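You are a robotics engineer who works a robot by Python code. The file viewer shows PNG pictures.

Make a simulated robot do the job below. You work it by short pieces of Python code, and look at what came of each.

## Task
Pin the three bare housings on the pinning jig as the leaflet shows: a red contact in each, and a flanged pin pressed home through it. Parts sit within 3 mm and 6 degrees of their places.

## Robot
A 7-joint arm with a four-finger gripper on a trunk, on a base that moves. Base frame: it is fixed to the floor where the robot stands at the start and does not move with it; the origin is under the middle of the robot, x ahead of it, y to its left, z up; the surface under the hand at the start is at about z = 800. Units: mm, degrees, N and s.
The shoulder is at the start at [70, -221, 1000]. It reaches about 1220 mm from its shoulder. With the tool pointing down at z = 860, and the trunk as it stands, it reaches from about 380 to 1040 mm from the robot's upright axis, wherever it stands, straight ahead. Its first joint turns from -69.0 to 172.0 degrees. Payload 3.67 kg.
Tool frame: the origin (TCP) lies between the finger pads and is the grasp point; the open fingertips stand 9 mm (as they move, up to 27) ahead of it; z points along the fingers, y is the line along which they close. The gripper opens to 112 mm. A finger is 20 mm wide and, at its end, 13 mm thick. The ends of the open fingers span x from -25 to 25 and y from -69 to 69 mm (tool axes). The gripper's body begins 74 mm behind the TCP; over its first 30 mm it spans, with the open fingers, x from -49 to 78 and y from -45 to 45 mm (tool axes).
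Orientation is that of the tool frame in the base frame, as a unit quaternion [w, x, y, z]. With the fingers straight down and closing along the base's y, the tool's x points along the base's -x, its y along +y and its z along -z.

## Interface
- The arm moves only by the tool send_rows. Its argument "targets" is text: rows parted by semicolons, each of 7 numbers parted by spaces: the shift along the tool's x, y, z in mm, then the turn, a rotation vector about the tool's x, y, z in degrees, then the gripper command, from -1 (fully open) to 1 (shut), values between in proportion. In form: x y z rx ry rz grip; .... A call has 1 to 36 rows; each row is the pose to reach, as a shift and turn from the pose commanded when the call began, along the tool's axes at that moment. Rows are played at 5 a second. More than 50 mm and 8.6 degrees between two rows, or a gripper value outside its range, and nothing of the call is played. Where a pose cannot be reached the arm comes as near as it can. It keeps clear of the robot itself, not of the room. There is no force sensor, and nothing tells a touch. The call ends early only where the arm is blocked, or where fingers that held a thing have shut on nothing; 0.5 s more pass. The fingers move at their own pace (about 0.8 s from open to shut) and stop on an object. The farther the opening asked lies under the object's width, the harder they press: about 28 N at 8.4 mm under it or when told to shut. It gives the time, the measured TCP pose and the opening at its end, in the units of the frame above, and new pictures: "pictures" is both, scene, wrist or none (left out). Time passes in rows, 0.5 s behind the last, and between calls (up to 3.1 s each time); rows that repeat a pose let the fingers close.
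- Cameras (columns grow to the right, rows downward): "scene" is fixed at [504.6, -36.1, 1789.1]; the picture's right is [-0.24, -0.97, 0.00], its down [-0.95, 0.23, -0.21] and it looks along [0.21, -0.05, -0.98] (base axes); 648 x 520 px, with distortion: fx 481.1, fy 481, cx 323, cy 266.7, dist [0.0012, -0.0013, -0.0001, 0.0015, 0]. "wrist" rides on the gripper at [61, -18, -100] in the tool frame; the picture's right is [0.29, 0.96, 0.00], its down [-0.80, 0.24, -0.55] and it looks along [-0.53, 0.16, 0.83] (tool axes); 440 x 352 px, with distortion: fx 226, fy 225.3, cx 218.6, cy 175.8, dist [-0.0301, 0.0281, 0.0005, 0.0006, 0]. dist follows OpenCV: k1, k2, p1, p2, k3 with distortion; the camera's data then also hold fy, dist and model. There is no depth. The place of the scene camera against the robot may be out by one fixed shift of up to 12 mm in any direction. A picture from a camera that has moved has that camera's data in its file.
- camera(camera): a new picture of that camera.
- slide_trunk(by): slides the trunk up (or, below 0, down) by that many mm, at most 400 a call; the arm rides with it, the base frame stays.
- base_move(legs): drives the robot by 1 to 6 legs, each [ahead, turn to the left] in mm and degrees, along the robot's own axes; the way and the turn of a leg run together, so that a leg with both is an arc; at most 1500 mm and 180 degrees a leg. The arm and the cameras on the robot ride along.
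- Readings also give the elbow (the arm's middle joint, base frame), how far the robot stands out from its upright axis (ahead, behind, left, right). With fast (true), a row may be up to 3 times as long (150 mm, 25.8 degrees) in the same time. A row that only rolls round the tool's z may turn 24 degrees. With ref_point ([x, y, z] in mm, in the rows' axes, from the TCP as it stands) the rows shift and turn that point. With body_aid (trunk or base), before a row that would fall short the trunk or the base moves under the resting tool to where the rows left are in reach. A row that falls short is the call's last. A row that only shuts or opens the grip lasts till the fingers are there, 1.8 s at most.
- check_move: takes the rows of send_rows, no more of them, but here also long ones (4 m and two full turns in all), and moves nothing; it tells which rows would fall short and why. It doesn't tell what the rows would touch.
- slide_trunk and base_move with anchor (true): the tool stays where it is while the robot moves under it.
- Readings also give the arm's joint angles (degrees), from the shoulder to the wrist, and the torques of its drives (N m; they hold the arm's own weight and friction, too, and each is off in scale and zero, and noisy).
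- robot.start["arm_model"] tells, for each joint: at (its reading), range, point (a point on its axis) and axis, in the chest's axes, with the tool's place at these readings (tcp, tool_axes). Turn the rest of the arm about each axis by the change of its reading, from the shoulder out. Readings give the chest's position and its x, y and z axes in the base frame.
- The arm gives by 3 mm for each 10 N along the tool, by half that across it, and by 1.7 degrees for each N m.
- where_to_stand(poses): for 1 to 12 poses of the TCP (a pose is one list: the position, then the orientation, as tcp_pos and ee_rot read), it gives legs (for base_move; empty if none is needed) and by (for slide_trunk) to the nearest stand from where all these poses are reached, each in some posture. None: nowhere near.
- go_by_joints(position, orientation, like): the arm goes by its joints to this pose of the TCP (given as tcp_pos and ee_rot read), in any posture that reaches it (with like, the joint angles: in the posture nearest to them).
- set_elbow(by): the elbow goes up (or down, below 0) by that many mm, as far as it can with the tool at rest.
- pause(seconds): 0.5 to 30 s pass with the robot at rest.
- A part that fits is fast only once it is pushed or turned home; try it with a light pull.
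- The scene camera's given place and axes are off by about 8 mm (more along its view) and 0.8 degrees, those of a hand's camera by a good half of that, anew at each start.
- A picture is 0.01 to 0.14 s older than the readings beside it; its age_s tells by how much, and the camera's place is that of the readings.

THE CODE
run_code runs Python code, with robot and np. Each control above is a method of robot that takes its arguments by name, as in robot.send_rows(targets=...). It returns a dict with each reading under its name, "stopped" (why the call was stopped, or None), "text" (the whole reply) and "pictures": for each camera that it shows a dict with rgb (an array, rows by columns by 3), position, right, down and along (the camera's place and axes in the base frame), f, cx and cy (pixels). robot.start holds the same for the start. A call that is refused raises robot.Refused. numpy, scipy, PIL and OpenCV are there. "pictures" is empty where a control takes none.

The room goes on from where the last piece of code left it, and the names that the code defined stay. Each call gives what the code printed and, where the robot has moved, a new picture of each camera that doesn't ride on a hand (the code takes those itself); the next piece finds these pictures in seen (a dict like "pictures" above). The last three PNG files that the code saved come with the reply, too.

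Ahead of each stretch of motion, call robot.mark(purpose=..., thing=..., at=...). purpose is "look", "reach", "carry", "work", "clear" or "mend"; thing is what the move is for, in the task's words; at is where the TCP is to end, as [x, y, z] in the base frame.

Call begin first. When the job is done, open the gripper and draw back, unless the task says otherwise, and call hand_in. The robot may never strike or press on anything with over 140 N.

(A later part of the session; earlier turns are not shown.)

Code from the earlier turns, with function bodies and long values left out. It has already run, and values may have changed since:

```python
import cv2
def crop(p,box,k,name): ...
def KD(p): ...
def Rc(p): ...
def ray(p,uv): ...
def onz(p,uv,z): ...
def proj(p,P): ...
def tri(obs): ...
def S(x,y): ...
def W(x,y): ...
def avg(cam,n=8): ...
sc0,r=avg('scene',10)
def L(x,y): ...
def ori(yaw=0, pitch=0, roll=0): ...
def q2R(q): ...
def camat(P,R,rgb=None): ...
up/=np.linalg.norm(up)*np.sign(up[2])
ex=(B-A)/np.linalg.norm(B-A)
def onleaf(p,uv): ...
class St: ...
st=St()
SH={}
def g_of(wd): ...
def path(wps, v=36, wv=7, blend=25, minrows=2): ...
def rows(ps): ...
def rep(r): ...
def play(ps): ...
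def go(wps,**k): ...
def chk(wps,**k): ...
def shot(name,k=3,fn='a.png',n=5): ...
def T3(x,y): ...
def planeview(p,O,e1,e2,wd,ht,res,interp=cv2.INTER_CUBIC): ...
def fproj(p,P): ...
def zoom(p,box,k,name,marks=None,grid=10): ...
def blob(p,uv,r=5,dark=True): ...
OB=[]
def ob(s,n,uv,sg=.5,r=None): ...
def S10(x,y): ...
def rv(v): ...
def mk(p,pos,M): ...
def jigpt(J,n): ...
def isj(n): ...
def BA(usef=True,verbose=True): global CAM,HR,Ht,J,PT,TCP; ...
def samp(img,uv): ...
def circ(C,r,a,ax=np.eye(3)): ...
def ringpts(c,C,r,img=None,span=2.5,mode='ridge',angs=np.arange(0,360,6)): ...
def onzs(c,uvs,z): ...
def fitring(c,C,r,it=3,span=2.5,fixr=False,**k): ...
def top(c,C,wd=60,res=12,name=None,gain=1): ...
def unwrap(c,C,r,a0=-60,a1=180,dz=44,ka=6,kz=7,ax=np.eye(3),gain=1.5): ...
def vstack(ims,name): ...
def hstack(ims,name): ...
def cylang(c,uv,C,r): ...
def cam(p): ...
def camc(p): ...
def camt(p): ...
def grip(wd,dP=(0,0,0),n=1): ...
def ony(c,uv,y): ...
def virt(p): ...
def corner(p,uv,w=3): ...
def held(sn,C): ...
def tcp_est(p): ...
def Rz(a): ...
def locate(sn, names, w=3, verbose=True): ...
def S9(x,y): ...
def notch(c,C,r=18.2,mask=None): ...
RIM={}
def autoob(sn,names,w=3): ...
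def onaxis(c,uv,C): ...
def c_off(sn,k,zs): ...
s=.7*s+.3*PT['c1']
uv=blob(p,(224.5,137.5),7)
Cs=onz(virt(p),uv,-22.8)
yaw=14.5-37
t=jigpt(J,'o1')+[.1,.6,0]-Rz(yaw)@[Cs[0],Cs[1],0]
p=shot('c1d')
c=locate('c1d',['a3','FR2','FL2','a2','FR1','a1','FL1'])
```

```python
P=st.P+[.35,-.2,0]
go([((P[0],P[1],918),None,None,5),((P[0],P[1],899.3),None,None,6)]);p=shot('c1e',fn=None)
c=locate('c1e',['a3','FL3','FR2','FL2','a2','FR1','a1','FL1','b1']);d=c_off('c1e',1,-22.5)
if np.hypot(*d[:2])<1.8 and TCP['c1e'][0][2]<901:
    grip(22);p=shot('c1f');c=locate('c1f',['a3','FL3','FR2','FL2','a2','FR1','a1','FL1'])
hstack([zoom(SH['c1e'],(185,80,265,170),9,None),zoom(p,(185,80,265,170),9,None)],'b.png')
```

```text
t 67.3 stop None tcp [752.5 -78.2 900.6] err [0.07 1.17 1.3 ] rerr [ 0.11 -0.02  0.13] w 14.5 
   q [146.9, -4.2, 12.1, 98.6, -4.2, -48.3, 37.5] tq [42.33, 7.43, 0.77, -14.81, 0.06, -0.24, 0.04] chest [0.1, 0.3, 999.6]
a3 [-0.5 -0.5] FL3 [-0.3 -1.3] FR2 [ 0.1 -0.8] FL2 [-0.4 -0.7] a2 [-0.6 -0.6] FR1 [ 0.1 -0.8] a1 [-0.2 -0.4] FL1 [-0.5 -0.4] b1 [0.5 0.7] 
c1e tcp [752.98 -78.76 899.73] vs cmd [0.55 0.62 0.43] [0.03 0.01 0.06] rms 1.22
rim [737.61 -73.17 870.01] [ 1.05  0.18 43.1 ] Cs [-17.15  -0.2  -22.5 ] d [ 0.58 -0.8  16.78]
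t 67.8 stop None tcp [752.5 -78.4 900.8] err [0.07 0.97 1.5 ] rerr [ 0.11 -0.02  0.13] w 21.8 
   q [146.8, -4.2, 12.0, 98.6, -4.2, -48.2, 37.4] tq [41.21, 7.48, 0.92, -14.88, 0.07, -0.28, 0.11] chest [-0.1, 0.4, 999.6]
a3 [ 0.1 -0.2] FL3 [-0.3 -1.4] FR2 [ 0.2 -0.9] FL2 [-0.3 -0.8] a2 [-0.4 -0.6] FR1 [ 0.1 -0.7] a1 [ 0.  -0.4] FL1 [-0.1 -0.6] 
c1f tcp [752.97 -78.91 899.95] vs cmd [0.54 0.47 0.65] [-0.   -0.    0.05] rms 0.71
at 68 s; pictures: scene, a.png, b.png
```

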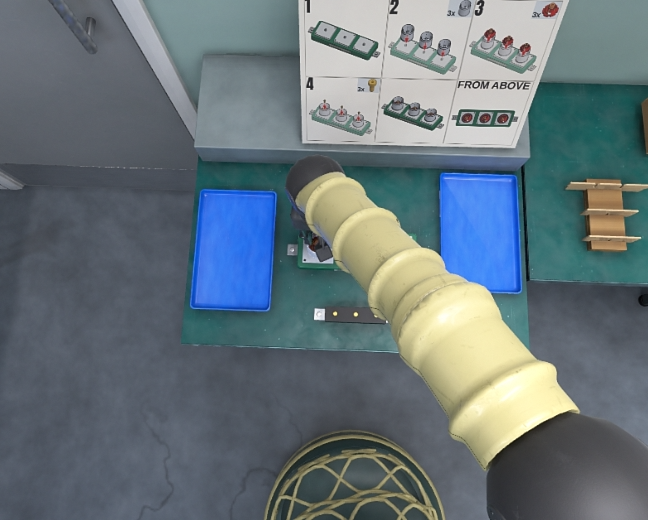

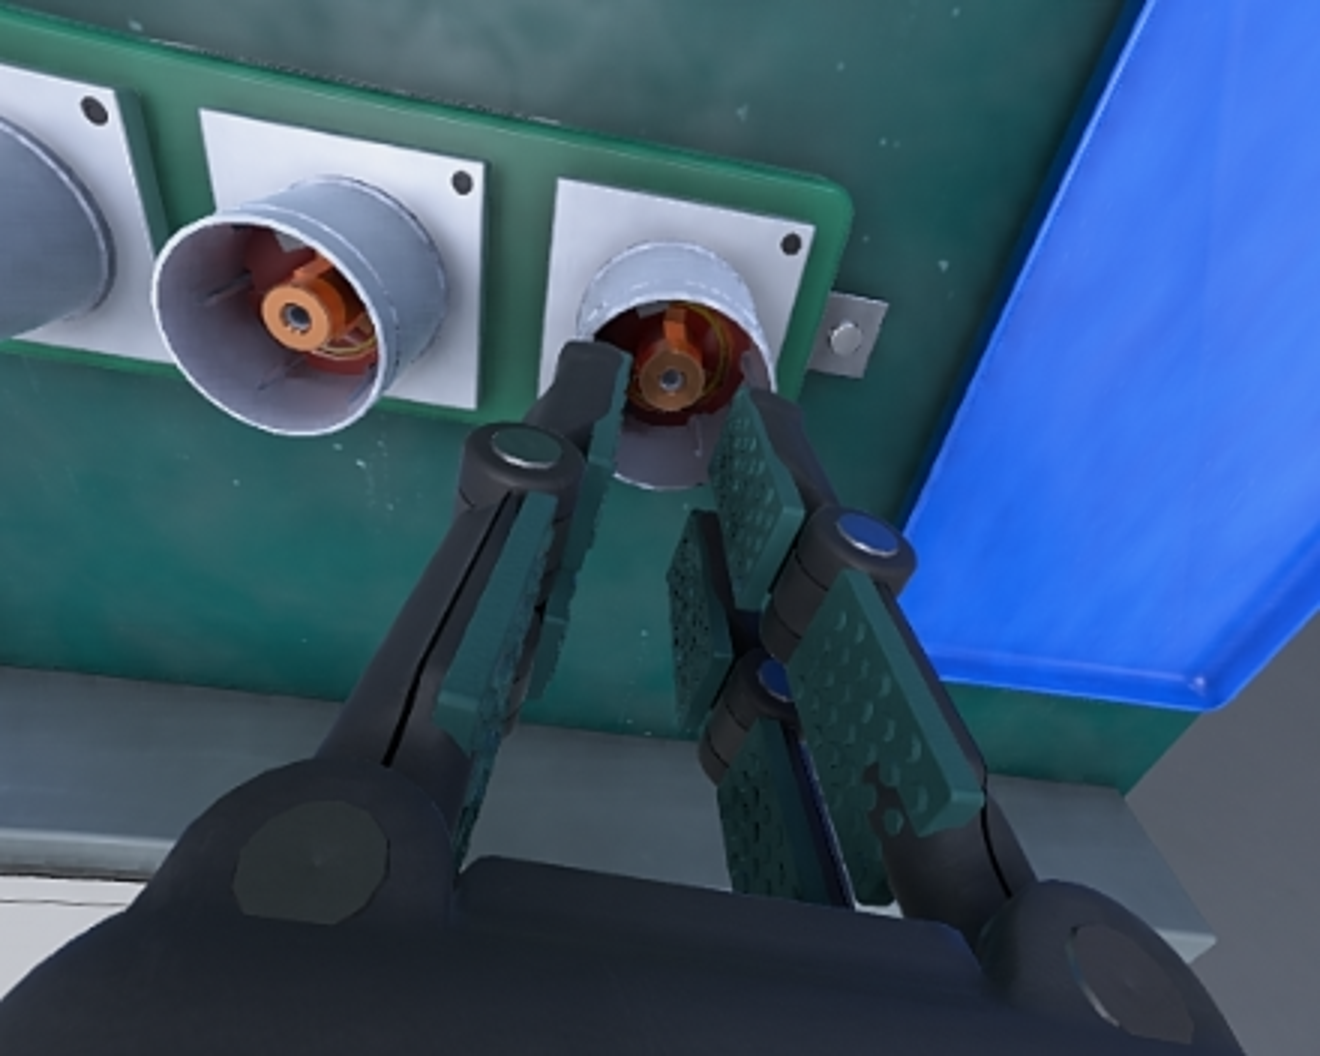

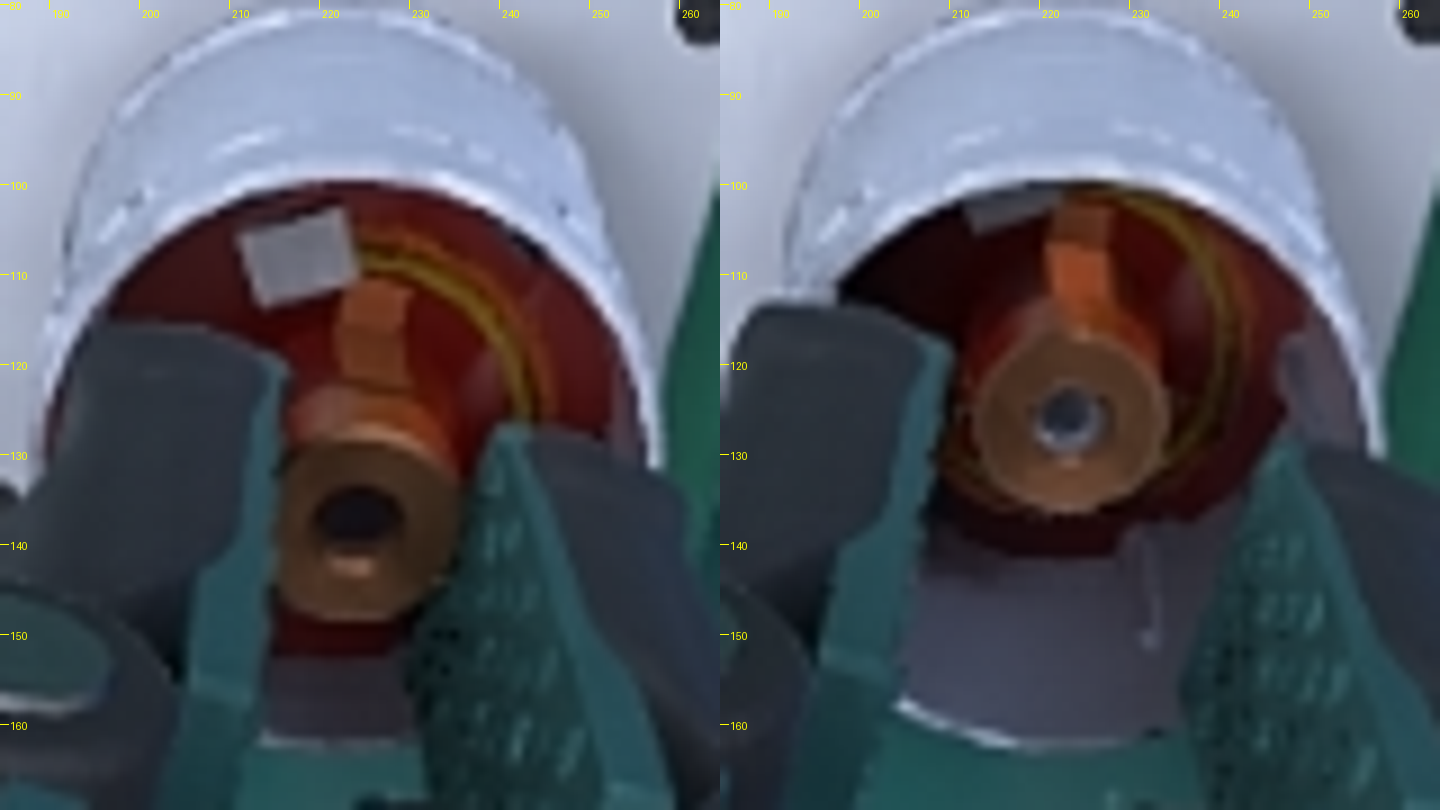

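```python
OB[:]=[o for o in OB if (o[0],o[1]) not in [('c1e','b1'),('c3d','BR3')]]
print(tri([(CAM['h3c'],T3(1088,82)),(CAM['h3d'],T3(1126,62)),(CAM['h3f'],T3(1017,63)),(CAM['sc'],S(824,592))]))
for sn in('h3c','h3d','h3f'):
    c=CAM[sn];print(fitring(c,PT['pin3'],4.6,span=1.2,img=c['rgb'][...,1].astype(float),mode='fall')[:3])
ims=[zoom(sc0,(364,76,381,96),28,None),zoom(sc0,(316,95,333,115),28,None),zoom(sc0,(350,107,367,127),28,None)]
hstack(ims,'a.png')
hstack([top(CAM[sn],PT['pin3'],24,20,gain=2) for sn in('h3c','h3d','h3f')],'b.png')
print([CAM[sn]['position']-PT['pin3'] for sn in('h3c','h3d','h3f')])
hstack([planeview(sc0,onleaf(sc0,L(412,427)),ex,-up,40,40,16),planeview(sc0,onleaf(sc0,L(260,560)),ex,-up,100,64,10)],'c.png')
```

```text
(array([ 588.88, -174.79,  815.64]), [array([ 0.2, -0.3]), array([-0.7,  0.6]), array([0.3, 0.4]), array([0.1, 0.1])])
(array([ 579.72, -151.75,  825.53]), np.float64(3.948430715760851), np.float64(0.07959961372963287))
(array([ 579.63, -151.8 ,  825.53]), np.float64(3.905750598747082), np.float64(0.07533666969882535))
(array([ 579.63, -151.77,  825.53]), np.float64(3.8696607761411297), np.float64(0.0845865191935391))
[array([  50.28, -105.14,  158.12]), array([  51.12, -103.07,  145.17]), array([  51.83, -102.98,  189.43])]
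at 68 s; pictures: a.png, b.png, c.png
```

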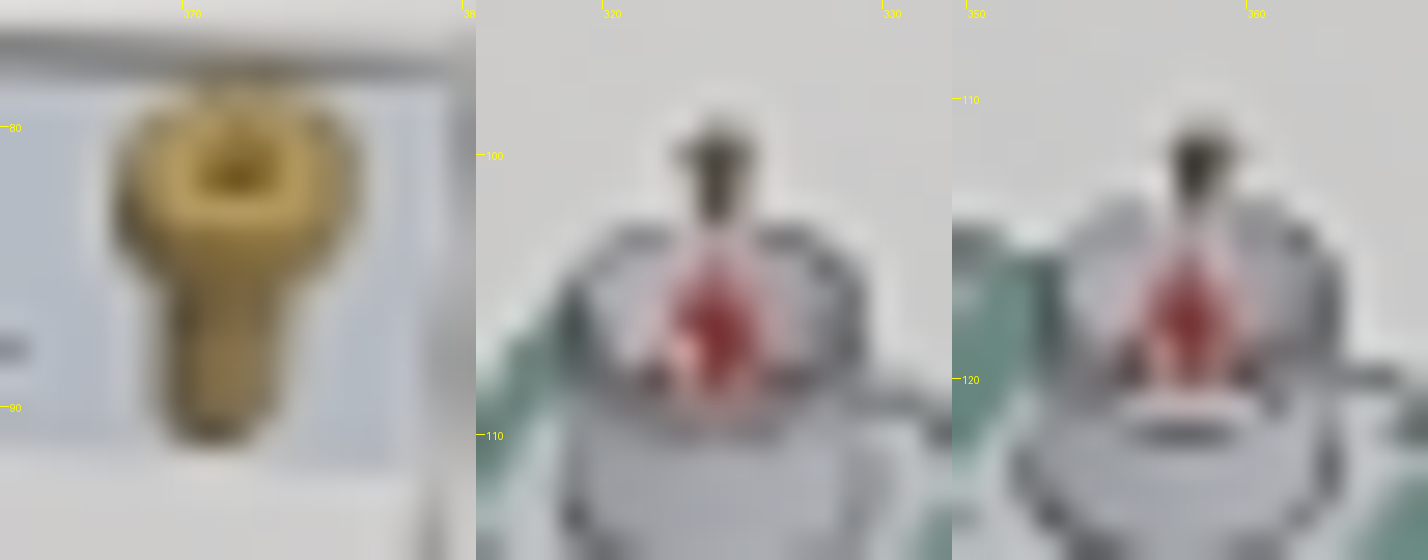

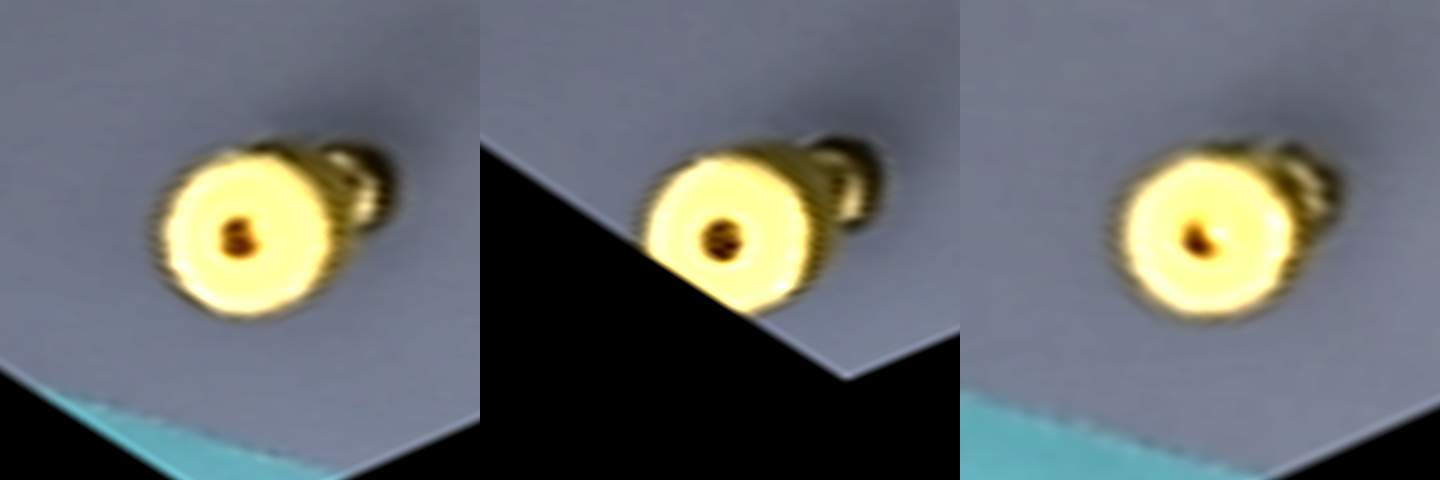

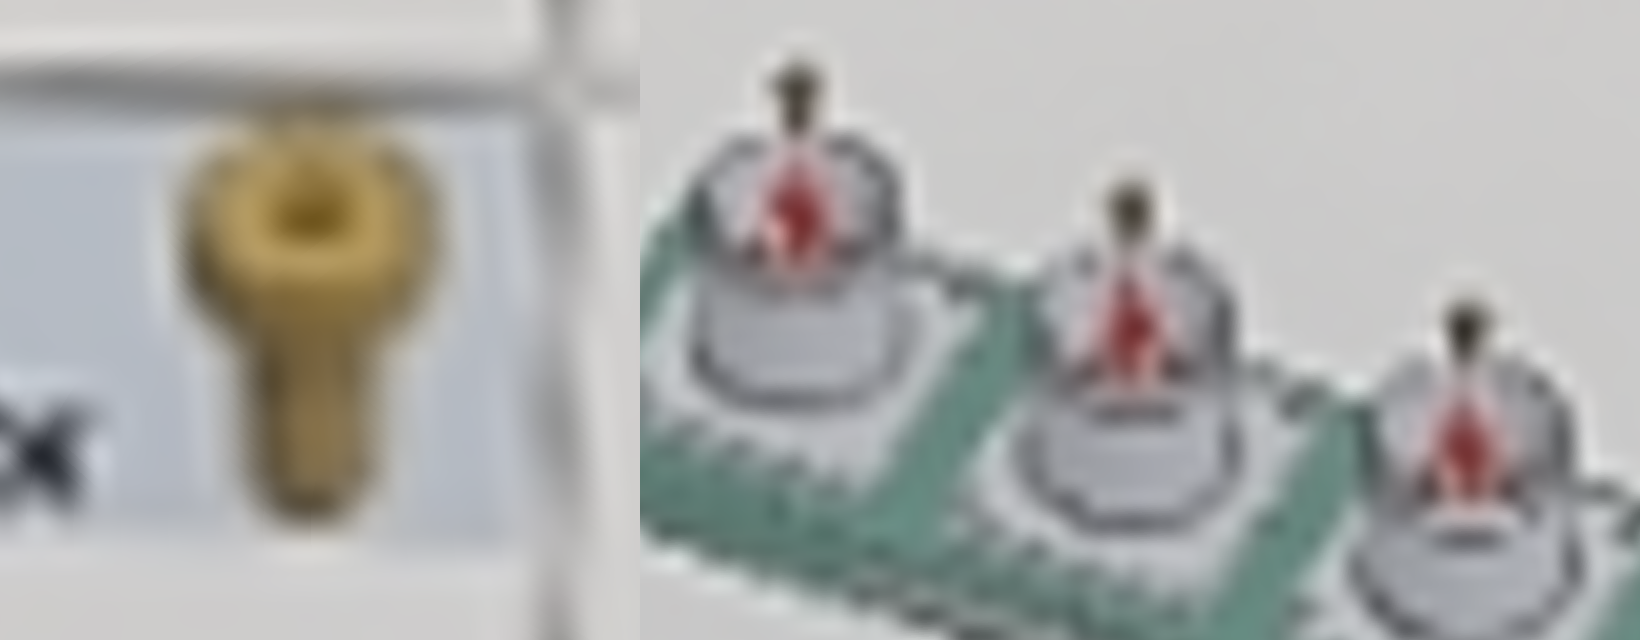

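```python
TH=35;YW=-16;RP=ori(YW,TH);Hp=np.array([20.4,0,23.3])
t=np.array([*PT['pin1'][:2],825.4])-RP@Hp;print(t)
th=jigpt(J,'o1')+[0,0,40]-RP@Hp
wp=[((st.P[0],st.P[1],922),None,None,14),((t[0]+25,t[1],915),ori(YW,28),None,30),((t[0],t[1],t[2]+24),RP,None,18)]
print(robot.check_move(targets=rows([(np.array(a[0]),RP,st.g) for a in wp]+[(t,RP,st.g),(th,RP,st.g),(np.array([*PT['pin3'][:2],825.4])-RP@Hp,RP,st.g)]))['text'])
```

```text
[604.36 -75.24 856.19]
every row is in reach
at 68 s; pictures: scene
```

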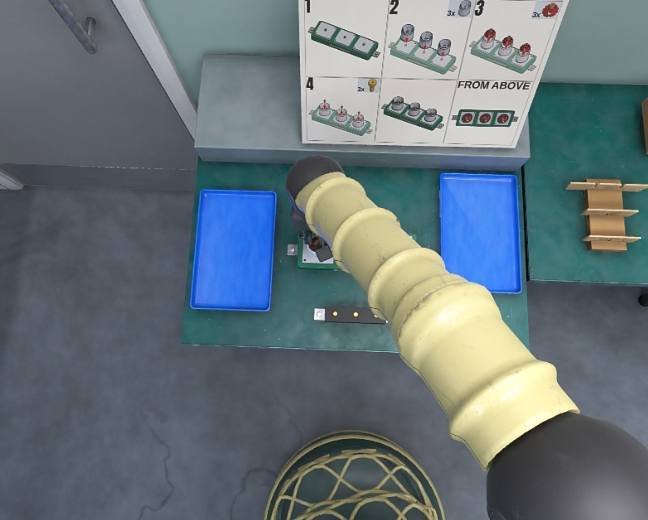

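```python
robot.mark(purpose='reach',thing='flanged pin',at=list(t))
go(wp,wv=6.5);p=shot('p1a')
```

```text
t 72.1 stop None tcp [605.4 -75.3 881.1] err [ 1.04 -0.06  0.91] rerr [ 0.27  0.18 -0.07] w 21.8 
   q [146.6, 18.2, 39.8, 134.5, -100.5, -53.2, 123.1] tq [32.08, 0.55, 8.78, -9.32, -0.62, -0.57, 0.12] chest [0.0, 0.1, 999.7]
at 72 s; pictures: scene, a.png
```

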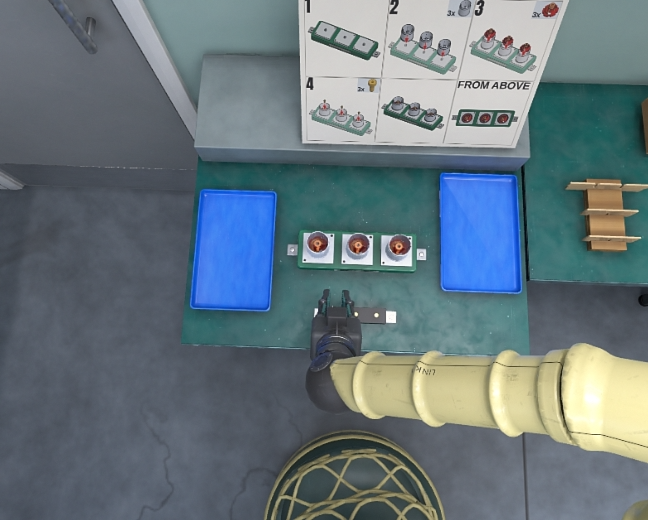

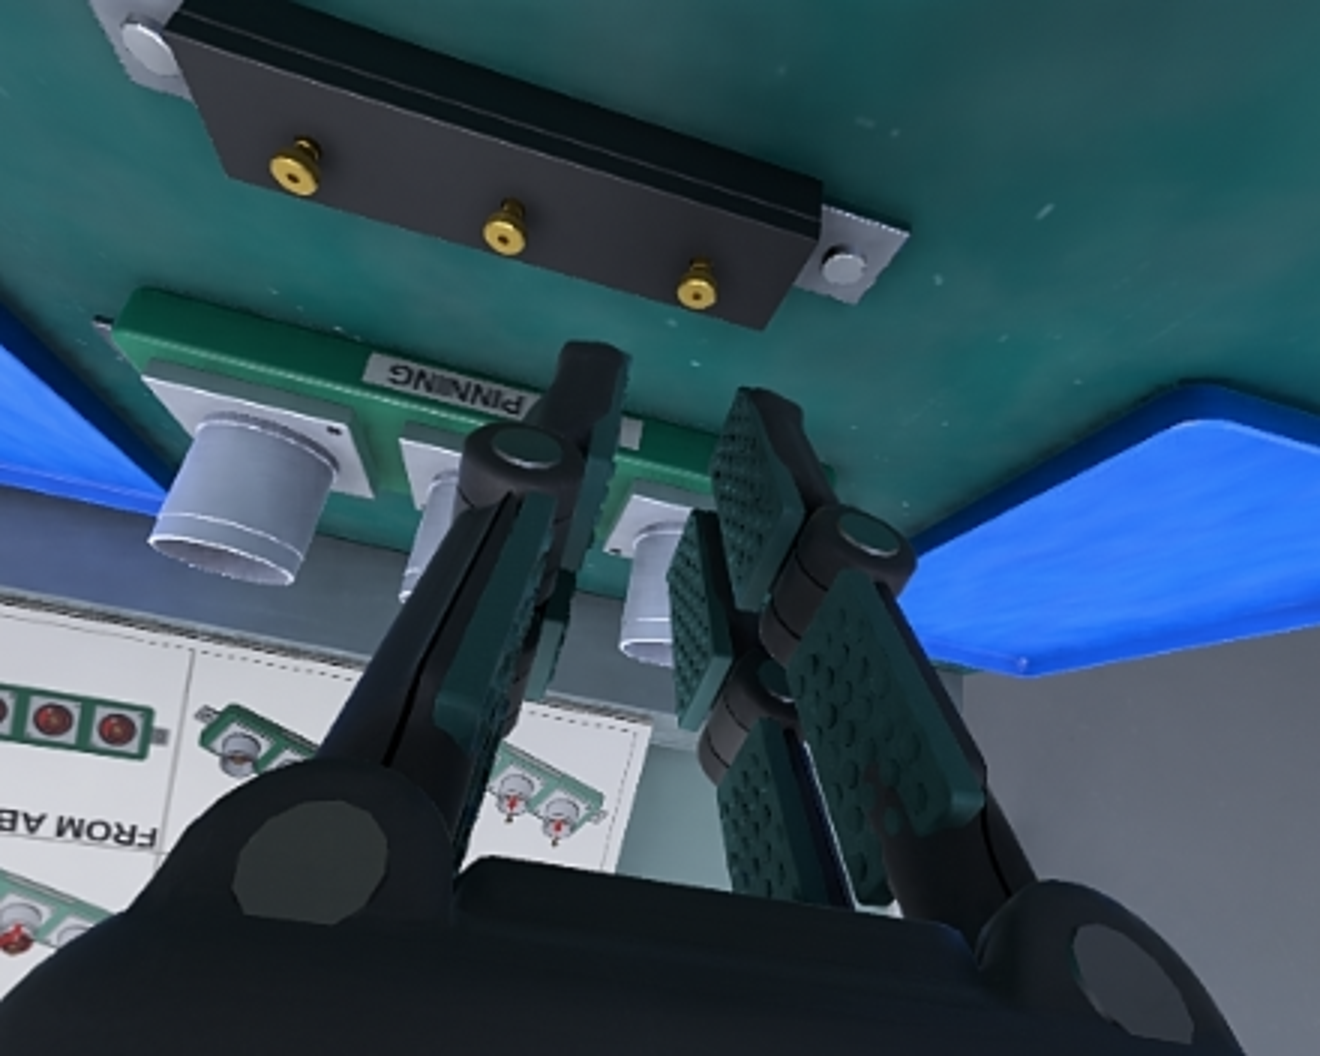

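```python
print(st.r['elbow'])
def pinuv(c,X):
    yel=c['rgb'][...,1].astype(float)
    return blob(c,fproj(c,X)[0],2.5)
ob('p1a','pin3',T3(293,177),.25,2.6);ob('p1a','pin2',T3(504,239),.25,2.4);ob('p1a','pin1',T3(697,296),.25,2.2)
autoob('p1a',['a3','FR3','FL3','FR2','FR1','b1','BL3'],2)
ob('p1a','rBR',T3(226,177));ob('h3c','rBR',T3(1088,82),.8);ob('h3d','rBR',T3(1126,62),.8);ob('h3f','rBR',T3(1017,63),.8);ob('sc','rBR',S(824,592),.7)
ob('p1a','L6',T3(653,725),.7);ob('p1a','L2',T3(192,649),.7)
ob('c1a','L1',T3(103,632));ob('c1a','L5',T3(131,679));ob('c1a','L2',T3(728,833),.7);ob('c1a','c1',T3(668,357),.25,5.5)
BA(False,False);BA();print(TCP['p1a'][0]-st.P)
zoom(p,(150,55,255,115),14,'a.png')
```

```text
[367.4, -360.6, 1402.7]
a3 [-0.5  0.5] FR3 [-0.5  0.3] FL3 [-0.9  0.1] FR2 [-0.6 -0.1] FR1 [-0.  -0.5] b1 [-0.3  2.5] BL3 [-0.3  0.1] 
rms 0.6786168284389698 HE [ 6.89 -0.77 -1.24 -0.38  0.19  0.2 ] sd [0.46 0.44 0.82 0.05 0.09 0.05] 
scene [  0.69   2.73 -28.38   0.49   0.41   0.21] 
J [ 715.39 -147.89  -15.8   827.75   77.99   25.97   30.63    4.93] [0.36 0.4  0.05 0.81 0.07 0.03 0.04 0.53] fing [56.  9. -0.]
rms 0.6856445085350986 HE [ 7.21 -1.36 -0.39 -0.38  0.16  0.2 ] sd [0.32 0.18 0.58 0.04 0.09 0.04] 
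scene [  0.57   2.62 -29.29   0.46   0.42   0.21] 
J [ 715.09 -148.42  -15.8   826.92   78.     25.98   30.63    4.93] [0.26 0.15 0.05 0.57 0.07 0.03 0.04 0.53] fing [56.04  8.45  0.11]
  out h1c FR2 [-1.21 -0.13]
  out p1a b1 [ 0.04 -2.02]
  out s0 boltR [-0.    1.35]
fing res [ 0.04 -0.33 -0.   -0.46  0.05 -0.04 -0.16  0.47 -0.29  0.32 -0.01 -0.15
  0.17 -0.14 -0.18  0.05]
c1a [ 0.08 -0.14  0.23 -0.   -0.03 -0.04]
c1d [-0.24 -0.25 -0.02 -0.03  0.03  0.08]
c1e [ 0.28  0.11  0.12 -0.02 -0.01  0.04]
c1f [ 0.29 -0.01  0.11 -0.06 -0.01  0.01]
c2a [ 0.44  0.09 -0.15 -0.07  0.01 -0.08]
c2d [-0.3  -0.1   0.2  -0.06  0.08 -0.09]
c2e [ 0.38  0.05  0.08 -0.09  0.01 -0.09]
c2f [ 0.13  0.55 -0.26 -0.03 -0.   -0.1 ]
c3a [-0.14 -0.06  0.07  0.    0.01  0.04]
c3b [-0.51  0.34 -0.02 -0.03  0.04  0.15]
c3d [ 0.06  0.12  0.42  0.07 -0.03  0.06]
c3e [ 0.07 -0.31  0.15  0.05  0.01 -0.02]
c3f [-0.25 -0.18  0.51  0.08  0.04  0.04]
h1 [ 0.12  0.47 -0.26  0.12 -0.06 -0.04]
h1a [ 0.15 -0.01  0.18 -0.03  0.01  0.03]
h1c [ 0.61 -0.78 -0.08  0.08 -0.08 -0.08]
h1e [-0.1  -0.17 -0.36 -0.04  0.   -0.01]
h2a [ 0.25  0.04  0.16 -0.02 -0.01  0.03]
h2c [-0.29 -0.18 -1.05 -0.11  0.02  0.01]
h2d [ 0.11 -0.59  0.37 -0.11 -0.02  0.03]
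h3a [-1.07  0.25 -0.23  0.03  0.05  0.01]
h3c [-0.8  -0.58  0.15  0.    0.08  0.1 ]
h3d [-0.37  0.14 -0.14  0.    0.07 -0.02]
h3e [-0.11 -0.01  0.15  0.06 -0.    0.03]
h3f [ 0.42  0.16 -0.13  0.12  0.04 -0.09]
j1 [ 0.06  0.16 -0.21 -0.09 -0.08  0.04]
l1 [-0.07  0.7  -0.27  0.08  0.02  0.04]
p1a [ 0.16  0.06 -0.32 -0.02  0.07  0.05]
s0 [ 0.15  0.01  0.3   0.11 -0.08 -0.04]
{'L1': [830.0, -495.1, 875.6], 'L2': [870.4, -359.1, 880.6], 'L3': [937.5, -375.8, 992.1], 'L4': [898.8, -504.4, 994.6], 'L5': [834.7, -486.8, 882.5], 'L6': [941.0, -90.4, 872.9], 'L7': [906.0, -229.1, 880.8], 'T1': [801.1, 94.5, 832.9], 'T2': [731.5, 137.0, 833.5], 'T3': [700.1, 79.6, 833.4], 'U3': [693.3, -223.6, 858.3], 'boltL': [750.7, -21.5, 805.8], 'boltR': [678.9, -275.6, 806.0], 'c1': [774.3, -389.4, 824.2], 'c2': [693.8, -409.0, 824.9], 'c3': [633.7, -363.5, 825.6], 'e1': [742.2, -9.0, 802.3], 'e2': [764.8, -15.3, 802.1], 'k1': [603.5, 68.5, 795.0], 'k2': [734.1, 6.8, 798.9], 'k3': [676.0, 2.0, 799.6], 'k4': [649.0, 27.5, 810.3], 'k5': [701.4, -12.9, 798.9], 'pin1': [601.1, -74.4, 825.0], 'pin2': [590.0, -113.0, 825.5], 'pin3': [579.2, -151.3, 825.7], 'rBR': [588.7, -175.1, 816.5], 'rbolt': [570.1, -181.6, 805.0]}
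[ 0.73 -0.08  0.14]
at 72 s; pictures: a.png
```

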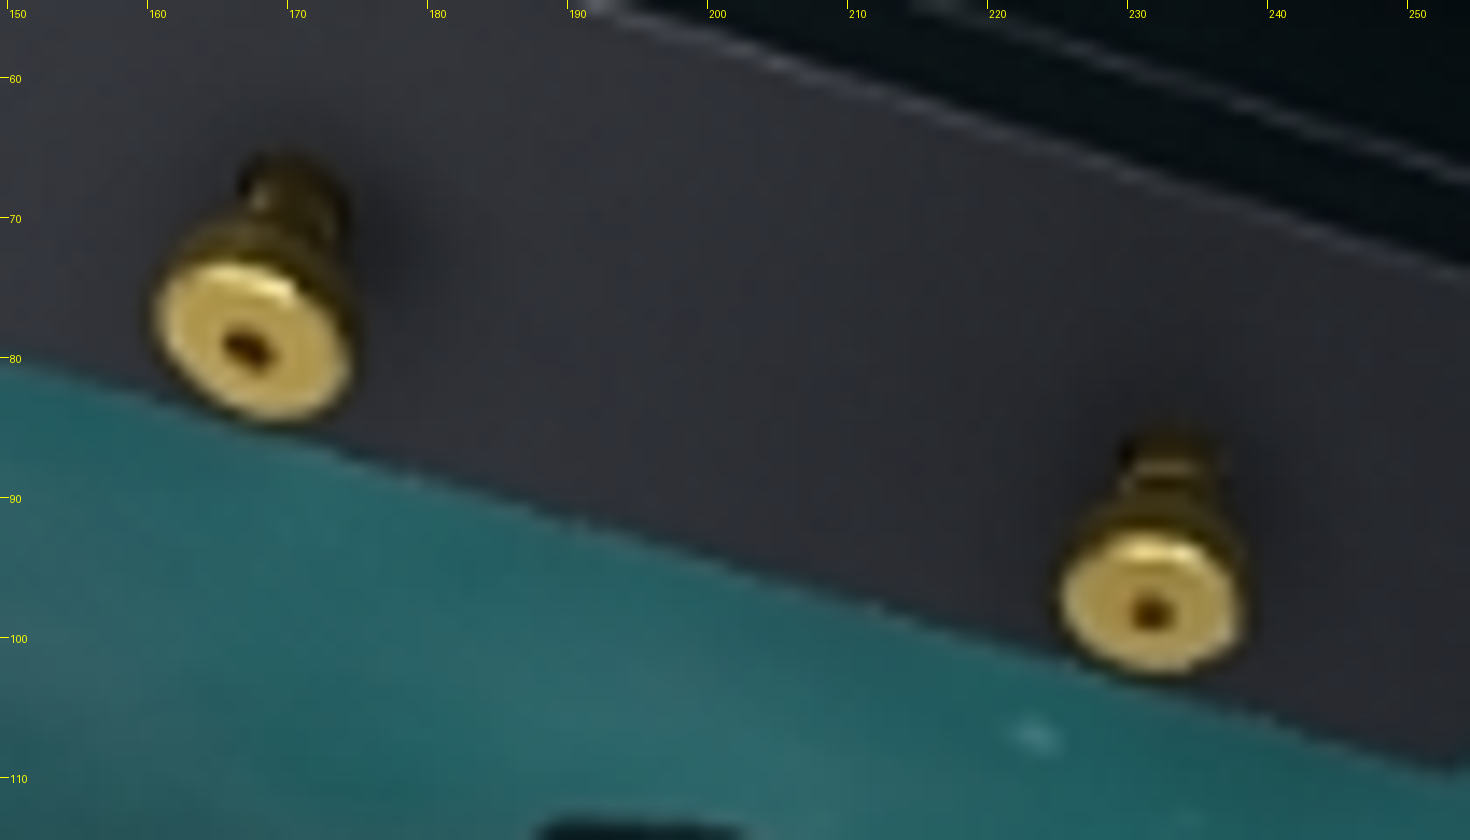

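```python
OB[:]=[o for o in OB if (o[0],o[1]) not in [('p1a','b1')]]
s=onz(CAM['p1a'],(231.7,98.2),825.3);print(s)
t=s-RP@Hp-[.4,0,.2]
go([(t,None,None,10)]);p=shot('p1b')
ct=camt(p);wd=st.r['grip_width']/2
zoom(p,(195,105,260,160),16,'b.png',fproj(ct,np.array([Hp,[25,wd,26.3],[25,-wd,26.3],[5,wd,26.3]])))
```

```text
[600.73 -74.43 825.3 ]
t 73.6 stop None tcp [603.3 -75.  856.7] err [-0.25  0.35  0.81] rerr [ 0.27  0.18 -0.07] w 21.8 
   q [144.2, 17.3, 39.1, 135.0, -104.1, -53.3, 126.6] tq [32.94, 0.69, 8.85, -9.35, -0.5, -0.74, 0.04] chest [-0.3, -0.0, 1001.7]
at 74 s; pictures: scene, a.png, b.png
```

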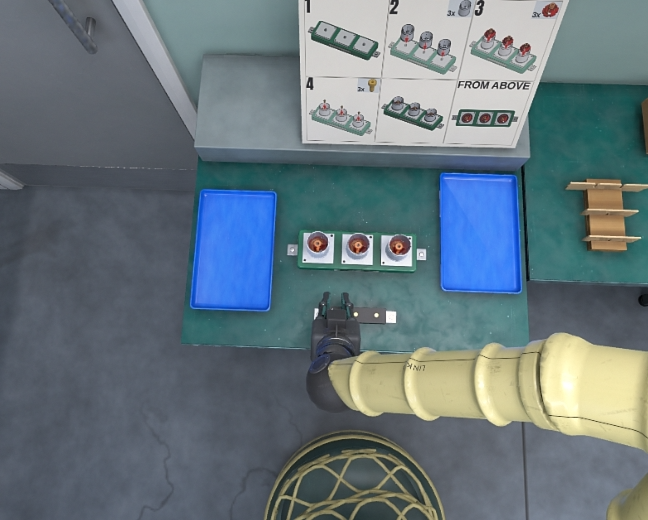

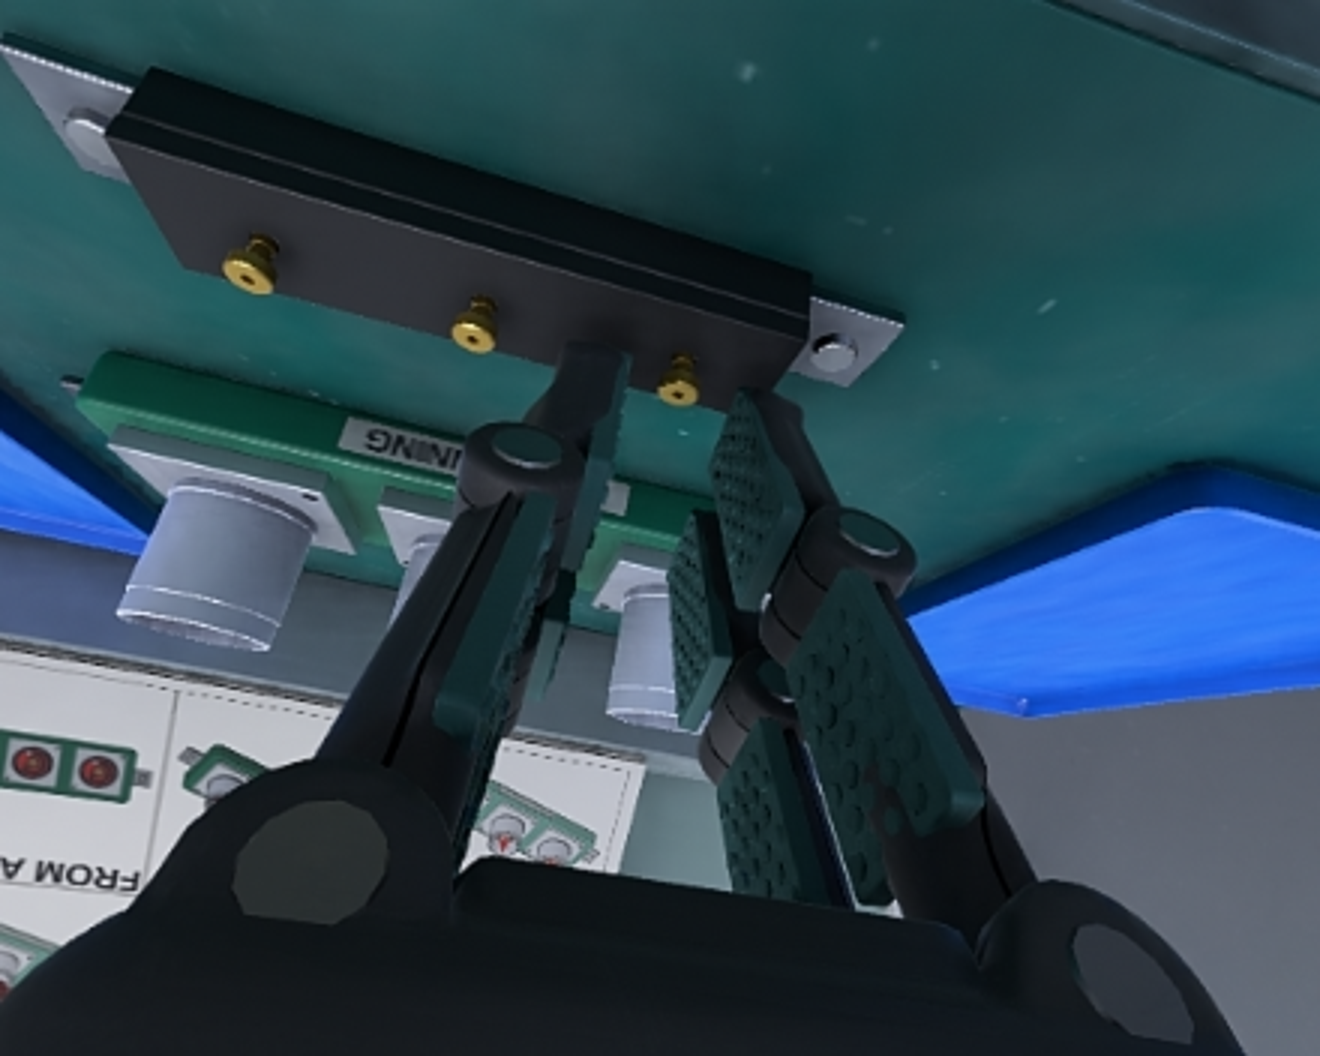

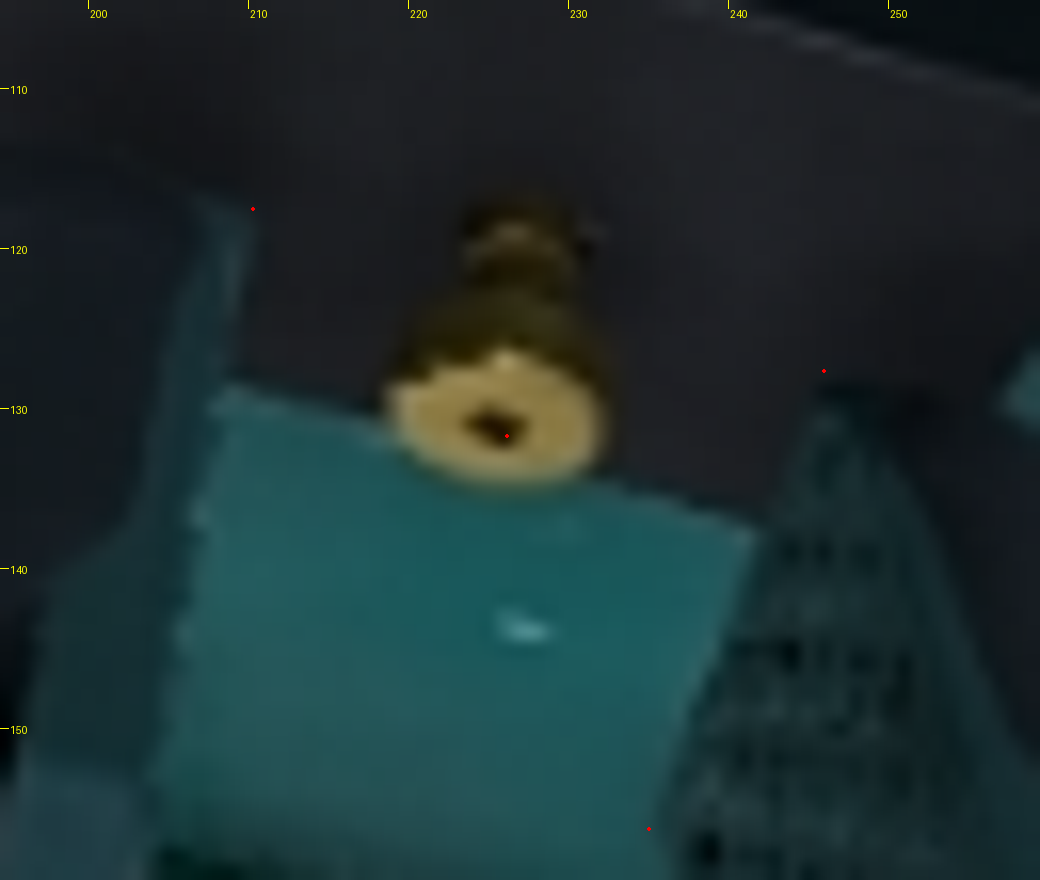

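```python
ob('p1b','pin3',T3(247,278),.25,2.8);ob('p1b','pin2',T3(472,339),.25,2.5);ob('p1b','pin1',(225.5,131.2),.25,2.4);ob('p1b','rBR',T3(184,269))
autoob('p1b',['a3','FR3','FL3','FR2','FR1','BL3'],2)
for n,a,b in [('rFR',(164,32),(105,135)),('rFL',(819,239),(807,340)),('tFL',(911,233),(906,320)),('tBL',(857,304),(848,388))]:
    ob('p1a',n,T3(*a));ob('p1b',n,T3(*b))
ob('sc','rFR',S(822,649),.8);ob('sc','rFL',S(580,640),.8);ob('sc','tFL',S(535,639),.7);ob('sc','tBL',S(537,593),.7)
ob('h3f','tBL',T3(1243,393),.6);ob('h3f','tFL',T3(1318,342),.8)
BA(verbose=False);print(TCP['p1b'][0]-st.P,PT['pin1'],PT['pin2'],PT['pin3'])
def intool(sn,X): P,R=TCP[sn];return R.T@(X-P)
print(intool('p1b',PT['pin1']))
grip(0);p=shot('p1c',fn=None)
def bz(p,box=(200,105,255,160),k=13,marks=None,gam=.6):
    q=dict(p);q['rgb']=(255*(p['rgb']/255.)**gam).astype(np.uint8);return zoom(q,box,k,None,marks)
hstack([bz(SH['p1b']),bz(p)],'a.png')
```

```text
a3 [ 0.1 -1.5] FR3 [-0.7 -0.2] FL3 [-0. -0.] FR2 [-0.5 -0.8] FR1 [-0.1 -1.4] BL3 [-0.7 -0.1] 
rms 0.6413320667246218 HE [ 7.19 -1.34 -0.15 -0.39  0.13  0.21] sd [0.31 0.17 0.52 0.04 0.08 0.04] 
scene [  1.04   2.2  -29.12   0.49   0.44   0.21] 
J [ 715.24 -148.42  -15.81  826.69   77.99   25.98   30.63    4.94] [0.25 0.15 0.04 0.5  0.07 0.03 0.04 0.53] fing [55.96  8.48  0.12]
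[0.11 0.23 0.95] [601.37 -74.59 825.07] [ 590.29 -113.08  825.35] [ 579.41 -151.31  825.5 ]
[20.12 -0.2  24.7 ]
t 74.3 stop None tcp [601.7 -74.5 859.2] err [-1.85  0.85  3.31] rerr [ 0.26 -0.19  0.18] w 0.0 
   q [144.4, 17.3, 39.2, 135.3, -104.4, -53.5, 127.0] tq [30.28, 0.1, 7.46, -8.47, -0.63, -0.49, 0.22] chest [-0.8, -0.0, 1001.7]
at 74 s; pictures: scene, a.png
```

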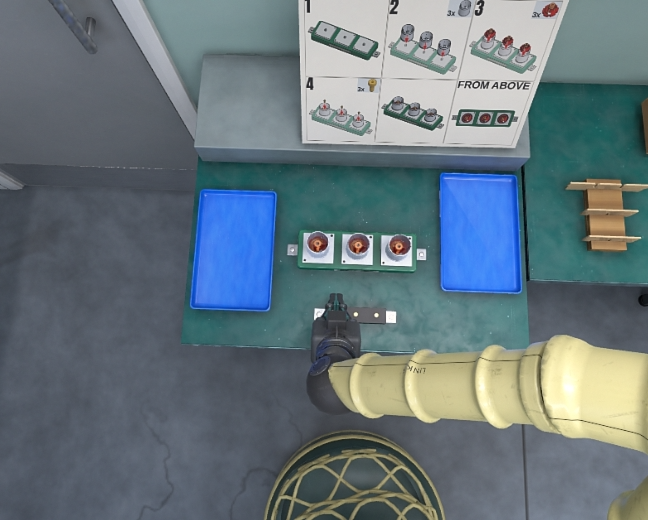

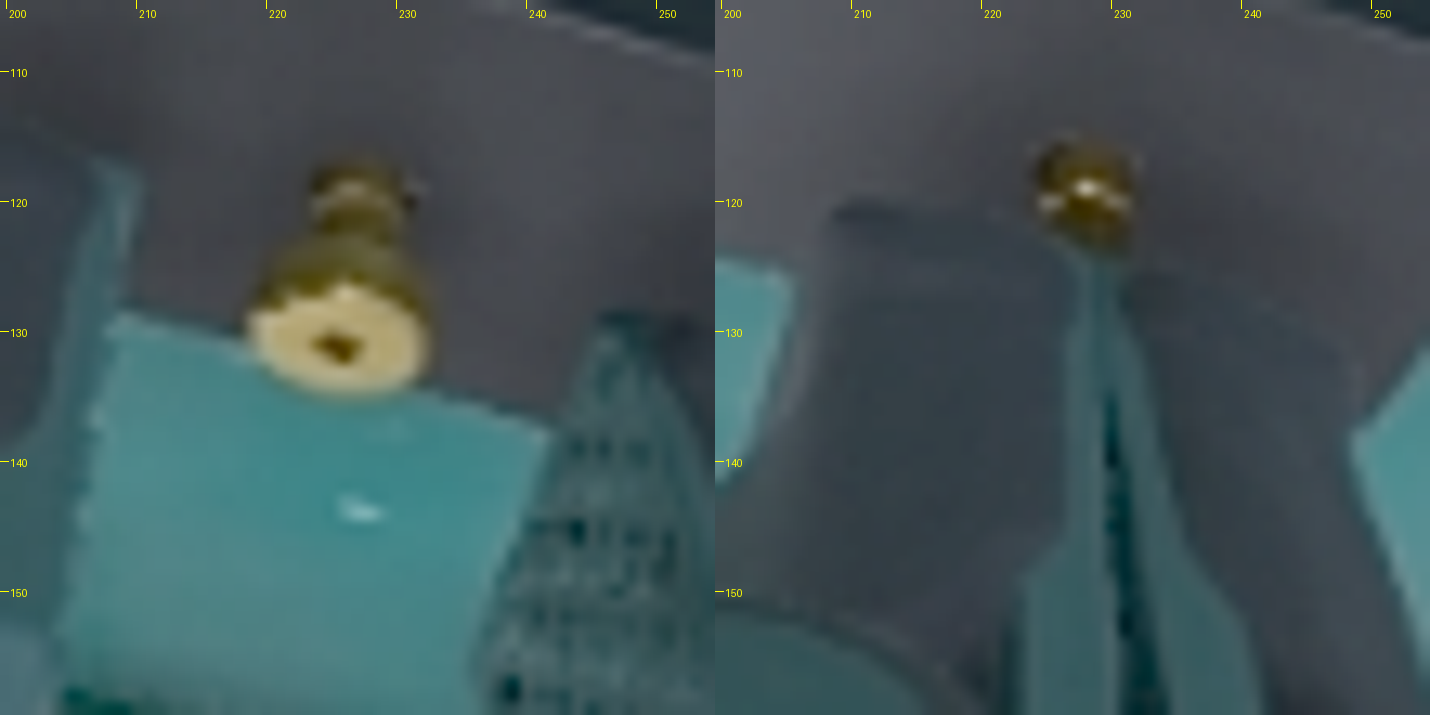

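```python
c=cam(p)
for n in('pin2','pin3'): 
    c0=CAM['p1b'];uv=fproj(c,PT[n])[0]
crop(p,(0,0,440,352),3,'a.png')
def track(sa,sb,names,w=7,s=9):
    ga=cv2.cvtColor(SH[sa]['rgb'],cv2.COLOR_RGB2GRAY);gb=cv2.cvtColor(SH[sb]['rgb'],cv2.COLOR_RGB2GRAY)
    for o in [o for o in OB if o[0]==sa and o[1] in names]:
        q,stt,er=cv2.calcOpticalFlowPyrLK(ga,gb,np.float32([[o[2]]]),None,winSize=(2*w+1,2*w+1),maxLevel=1)
        print(o[1],q[0,0]-o[2],end=' ');OB.append((sb,o[1],q[0,0].astype(float),o[3]))
    print()
track('p1b','p1c',['pin2','pin3','rBR','rFR','rFL','tFL','tBL','a3','FR3','BL3'])
locate('p1c',[])
f=Rz(YW)@[1,0,0]
for u in(-4,-3,-2,0): print(u,intool('p1c',PT['pin1']+u*f),intool('p1b',PT['pin1']+u*f))
```

```text
pin3 [ 2.9  -1.01] pin2 [ 1.48 -1.36] rBR [ 3.09 -1.22] a3 [ 1.63 -1.99] FR3 [ 2.28 -1.91] BL3 [ 1.56 -1.83] rFR [ 4.06 -0.09] rFL [-0.28 -1.37] tFL [-0.79 -1.21] tBL [ 0.03 -1.23] 
p1c tcp [602.18 -75.01 858.87] vs cmd [-1.37  0.34  2.99] [ 0.09 -0.12  0.01] rms 1.31
-4 [23.44  0.11 24.85] [23.39 -0.2  22.41]
-3 [22.62  0.11 25.42] [22.57 -0.2  22.98]
-2 [21.81  0.11 26.  ] [21.75 -0.2  23.55]
0 [20.17  0.11 27.15] [20.12 -0.2  24.7 ]
at 74 s; pictures: a.png
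```

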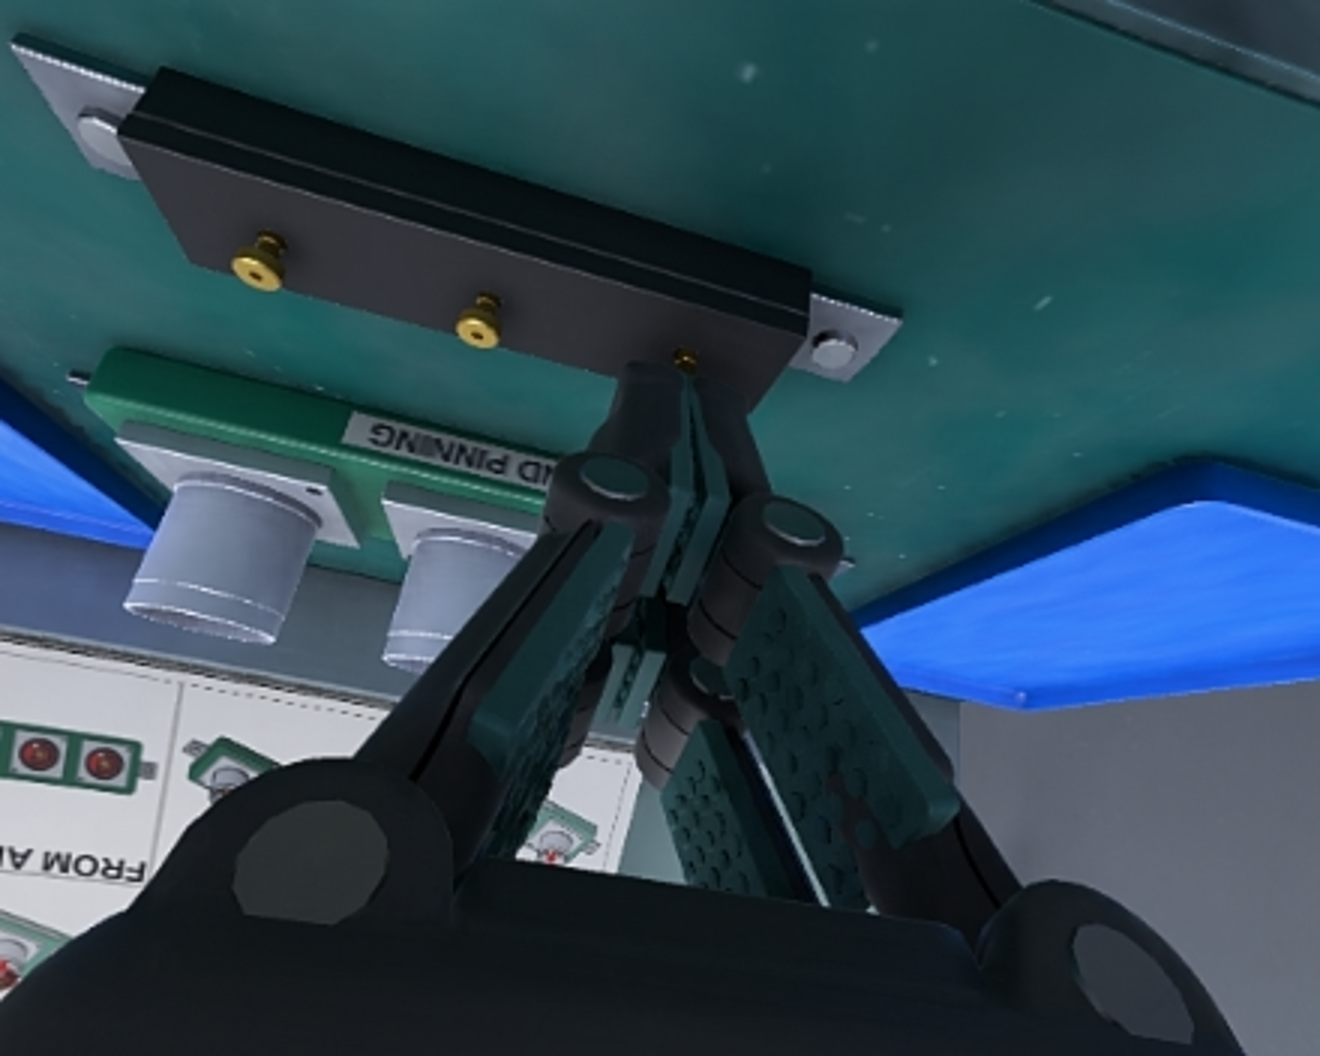

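```python
OB[:]=[o for o in OB if o[0]!='p1c']
Hp=np.array([20.2,0,22.0])
t=st.P+RP@[-.05,-.15,2.6]
robot.mark(purpose='mend',thing='flanged pin',at=list(t))
play([(st.P+RP@[0,0,-2.5],RP,g_of(20))])
go([(t,None,None,5)]);p=shot('p1d',fn=None)
track('p1b','p1d',['pin2','pin3','rBR','rFR','rFL','tFL','tBL','a3','FR3','BL3']);c=locate('p1d',[])
uv=blob(p,fproj(c,PT['pin1'])[0],2.4);s=onz(c,uv,PT['pin1'][2]);print(s,PT['pin1'],intool('p1d',s))
hstack([bz(SH['p1b']),bz(p,marks=[uv])],'a.png')
```

```text
t 75.2 stop None tcp [601.3 -74.2 857.7] err [-0.87  0.76 -0.24] rerr [-0.04  0.    0.08] w 19.9 
   q [144.5, 17.0, 39.3, 135.2, -104.0, -53.6, 126.8] tq [32.71, 0.69, 9.1, -8.5, -0.68, -0.87, 0.11] chest [-0.4, 0.3, 1001.7]
t 76.0 stop None tcp [605.5 -75.7 854.4] err [0.52 0.22 0.61] rerr [-0.04  0.    0.08] w 19.9 
   q [143.9, 17.0, 38.8, 135.0, -104.8, -53.4, 127.1] tq [32.79, 1.0, 7.91, -8.25, -0.68, -0.78, -0.04] chest [-0.4, -0.0, 1001.7]
pin3 [-2.22  2.47] pin2 [-0.72  3.02] rBR [-2.12  1.29] a3 [-0.58  1.68] FR3 [-1.37  1.2 ] BL3 [-0.36  1.36] rFR [-3.15  1.17] rFL [1.34 3.23] tFL [2.29 3.34] tBL [1.72 3.52] 
p1d tcp [604.91 -75.76 853.75] vs cmd [-0.07  0.15 -0.04] [-0.12 -0.02  0.03] rms 1.14
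[600.17 -76.47 825.07] [601.37 -74.59 825.07] [20.04 -1.93 20.98]
at 76 s; pictures: scene, a.png
```

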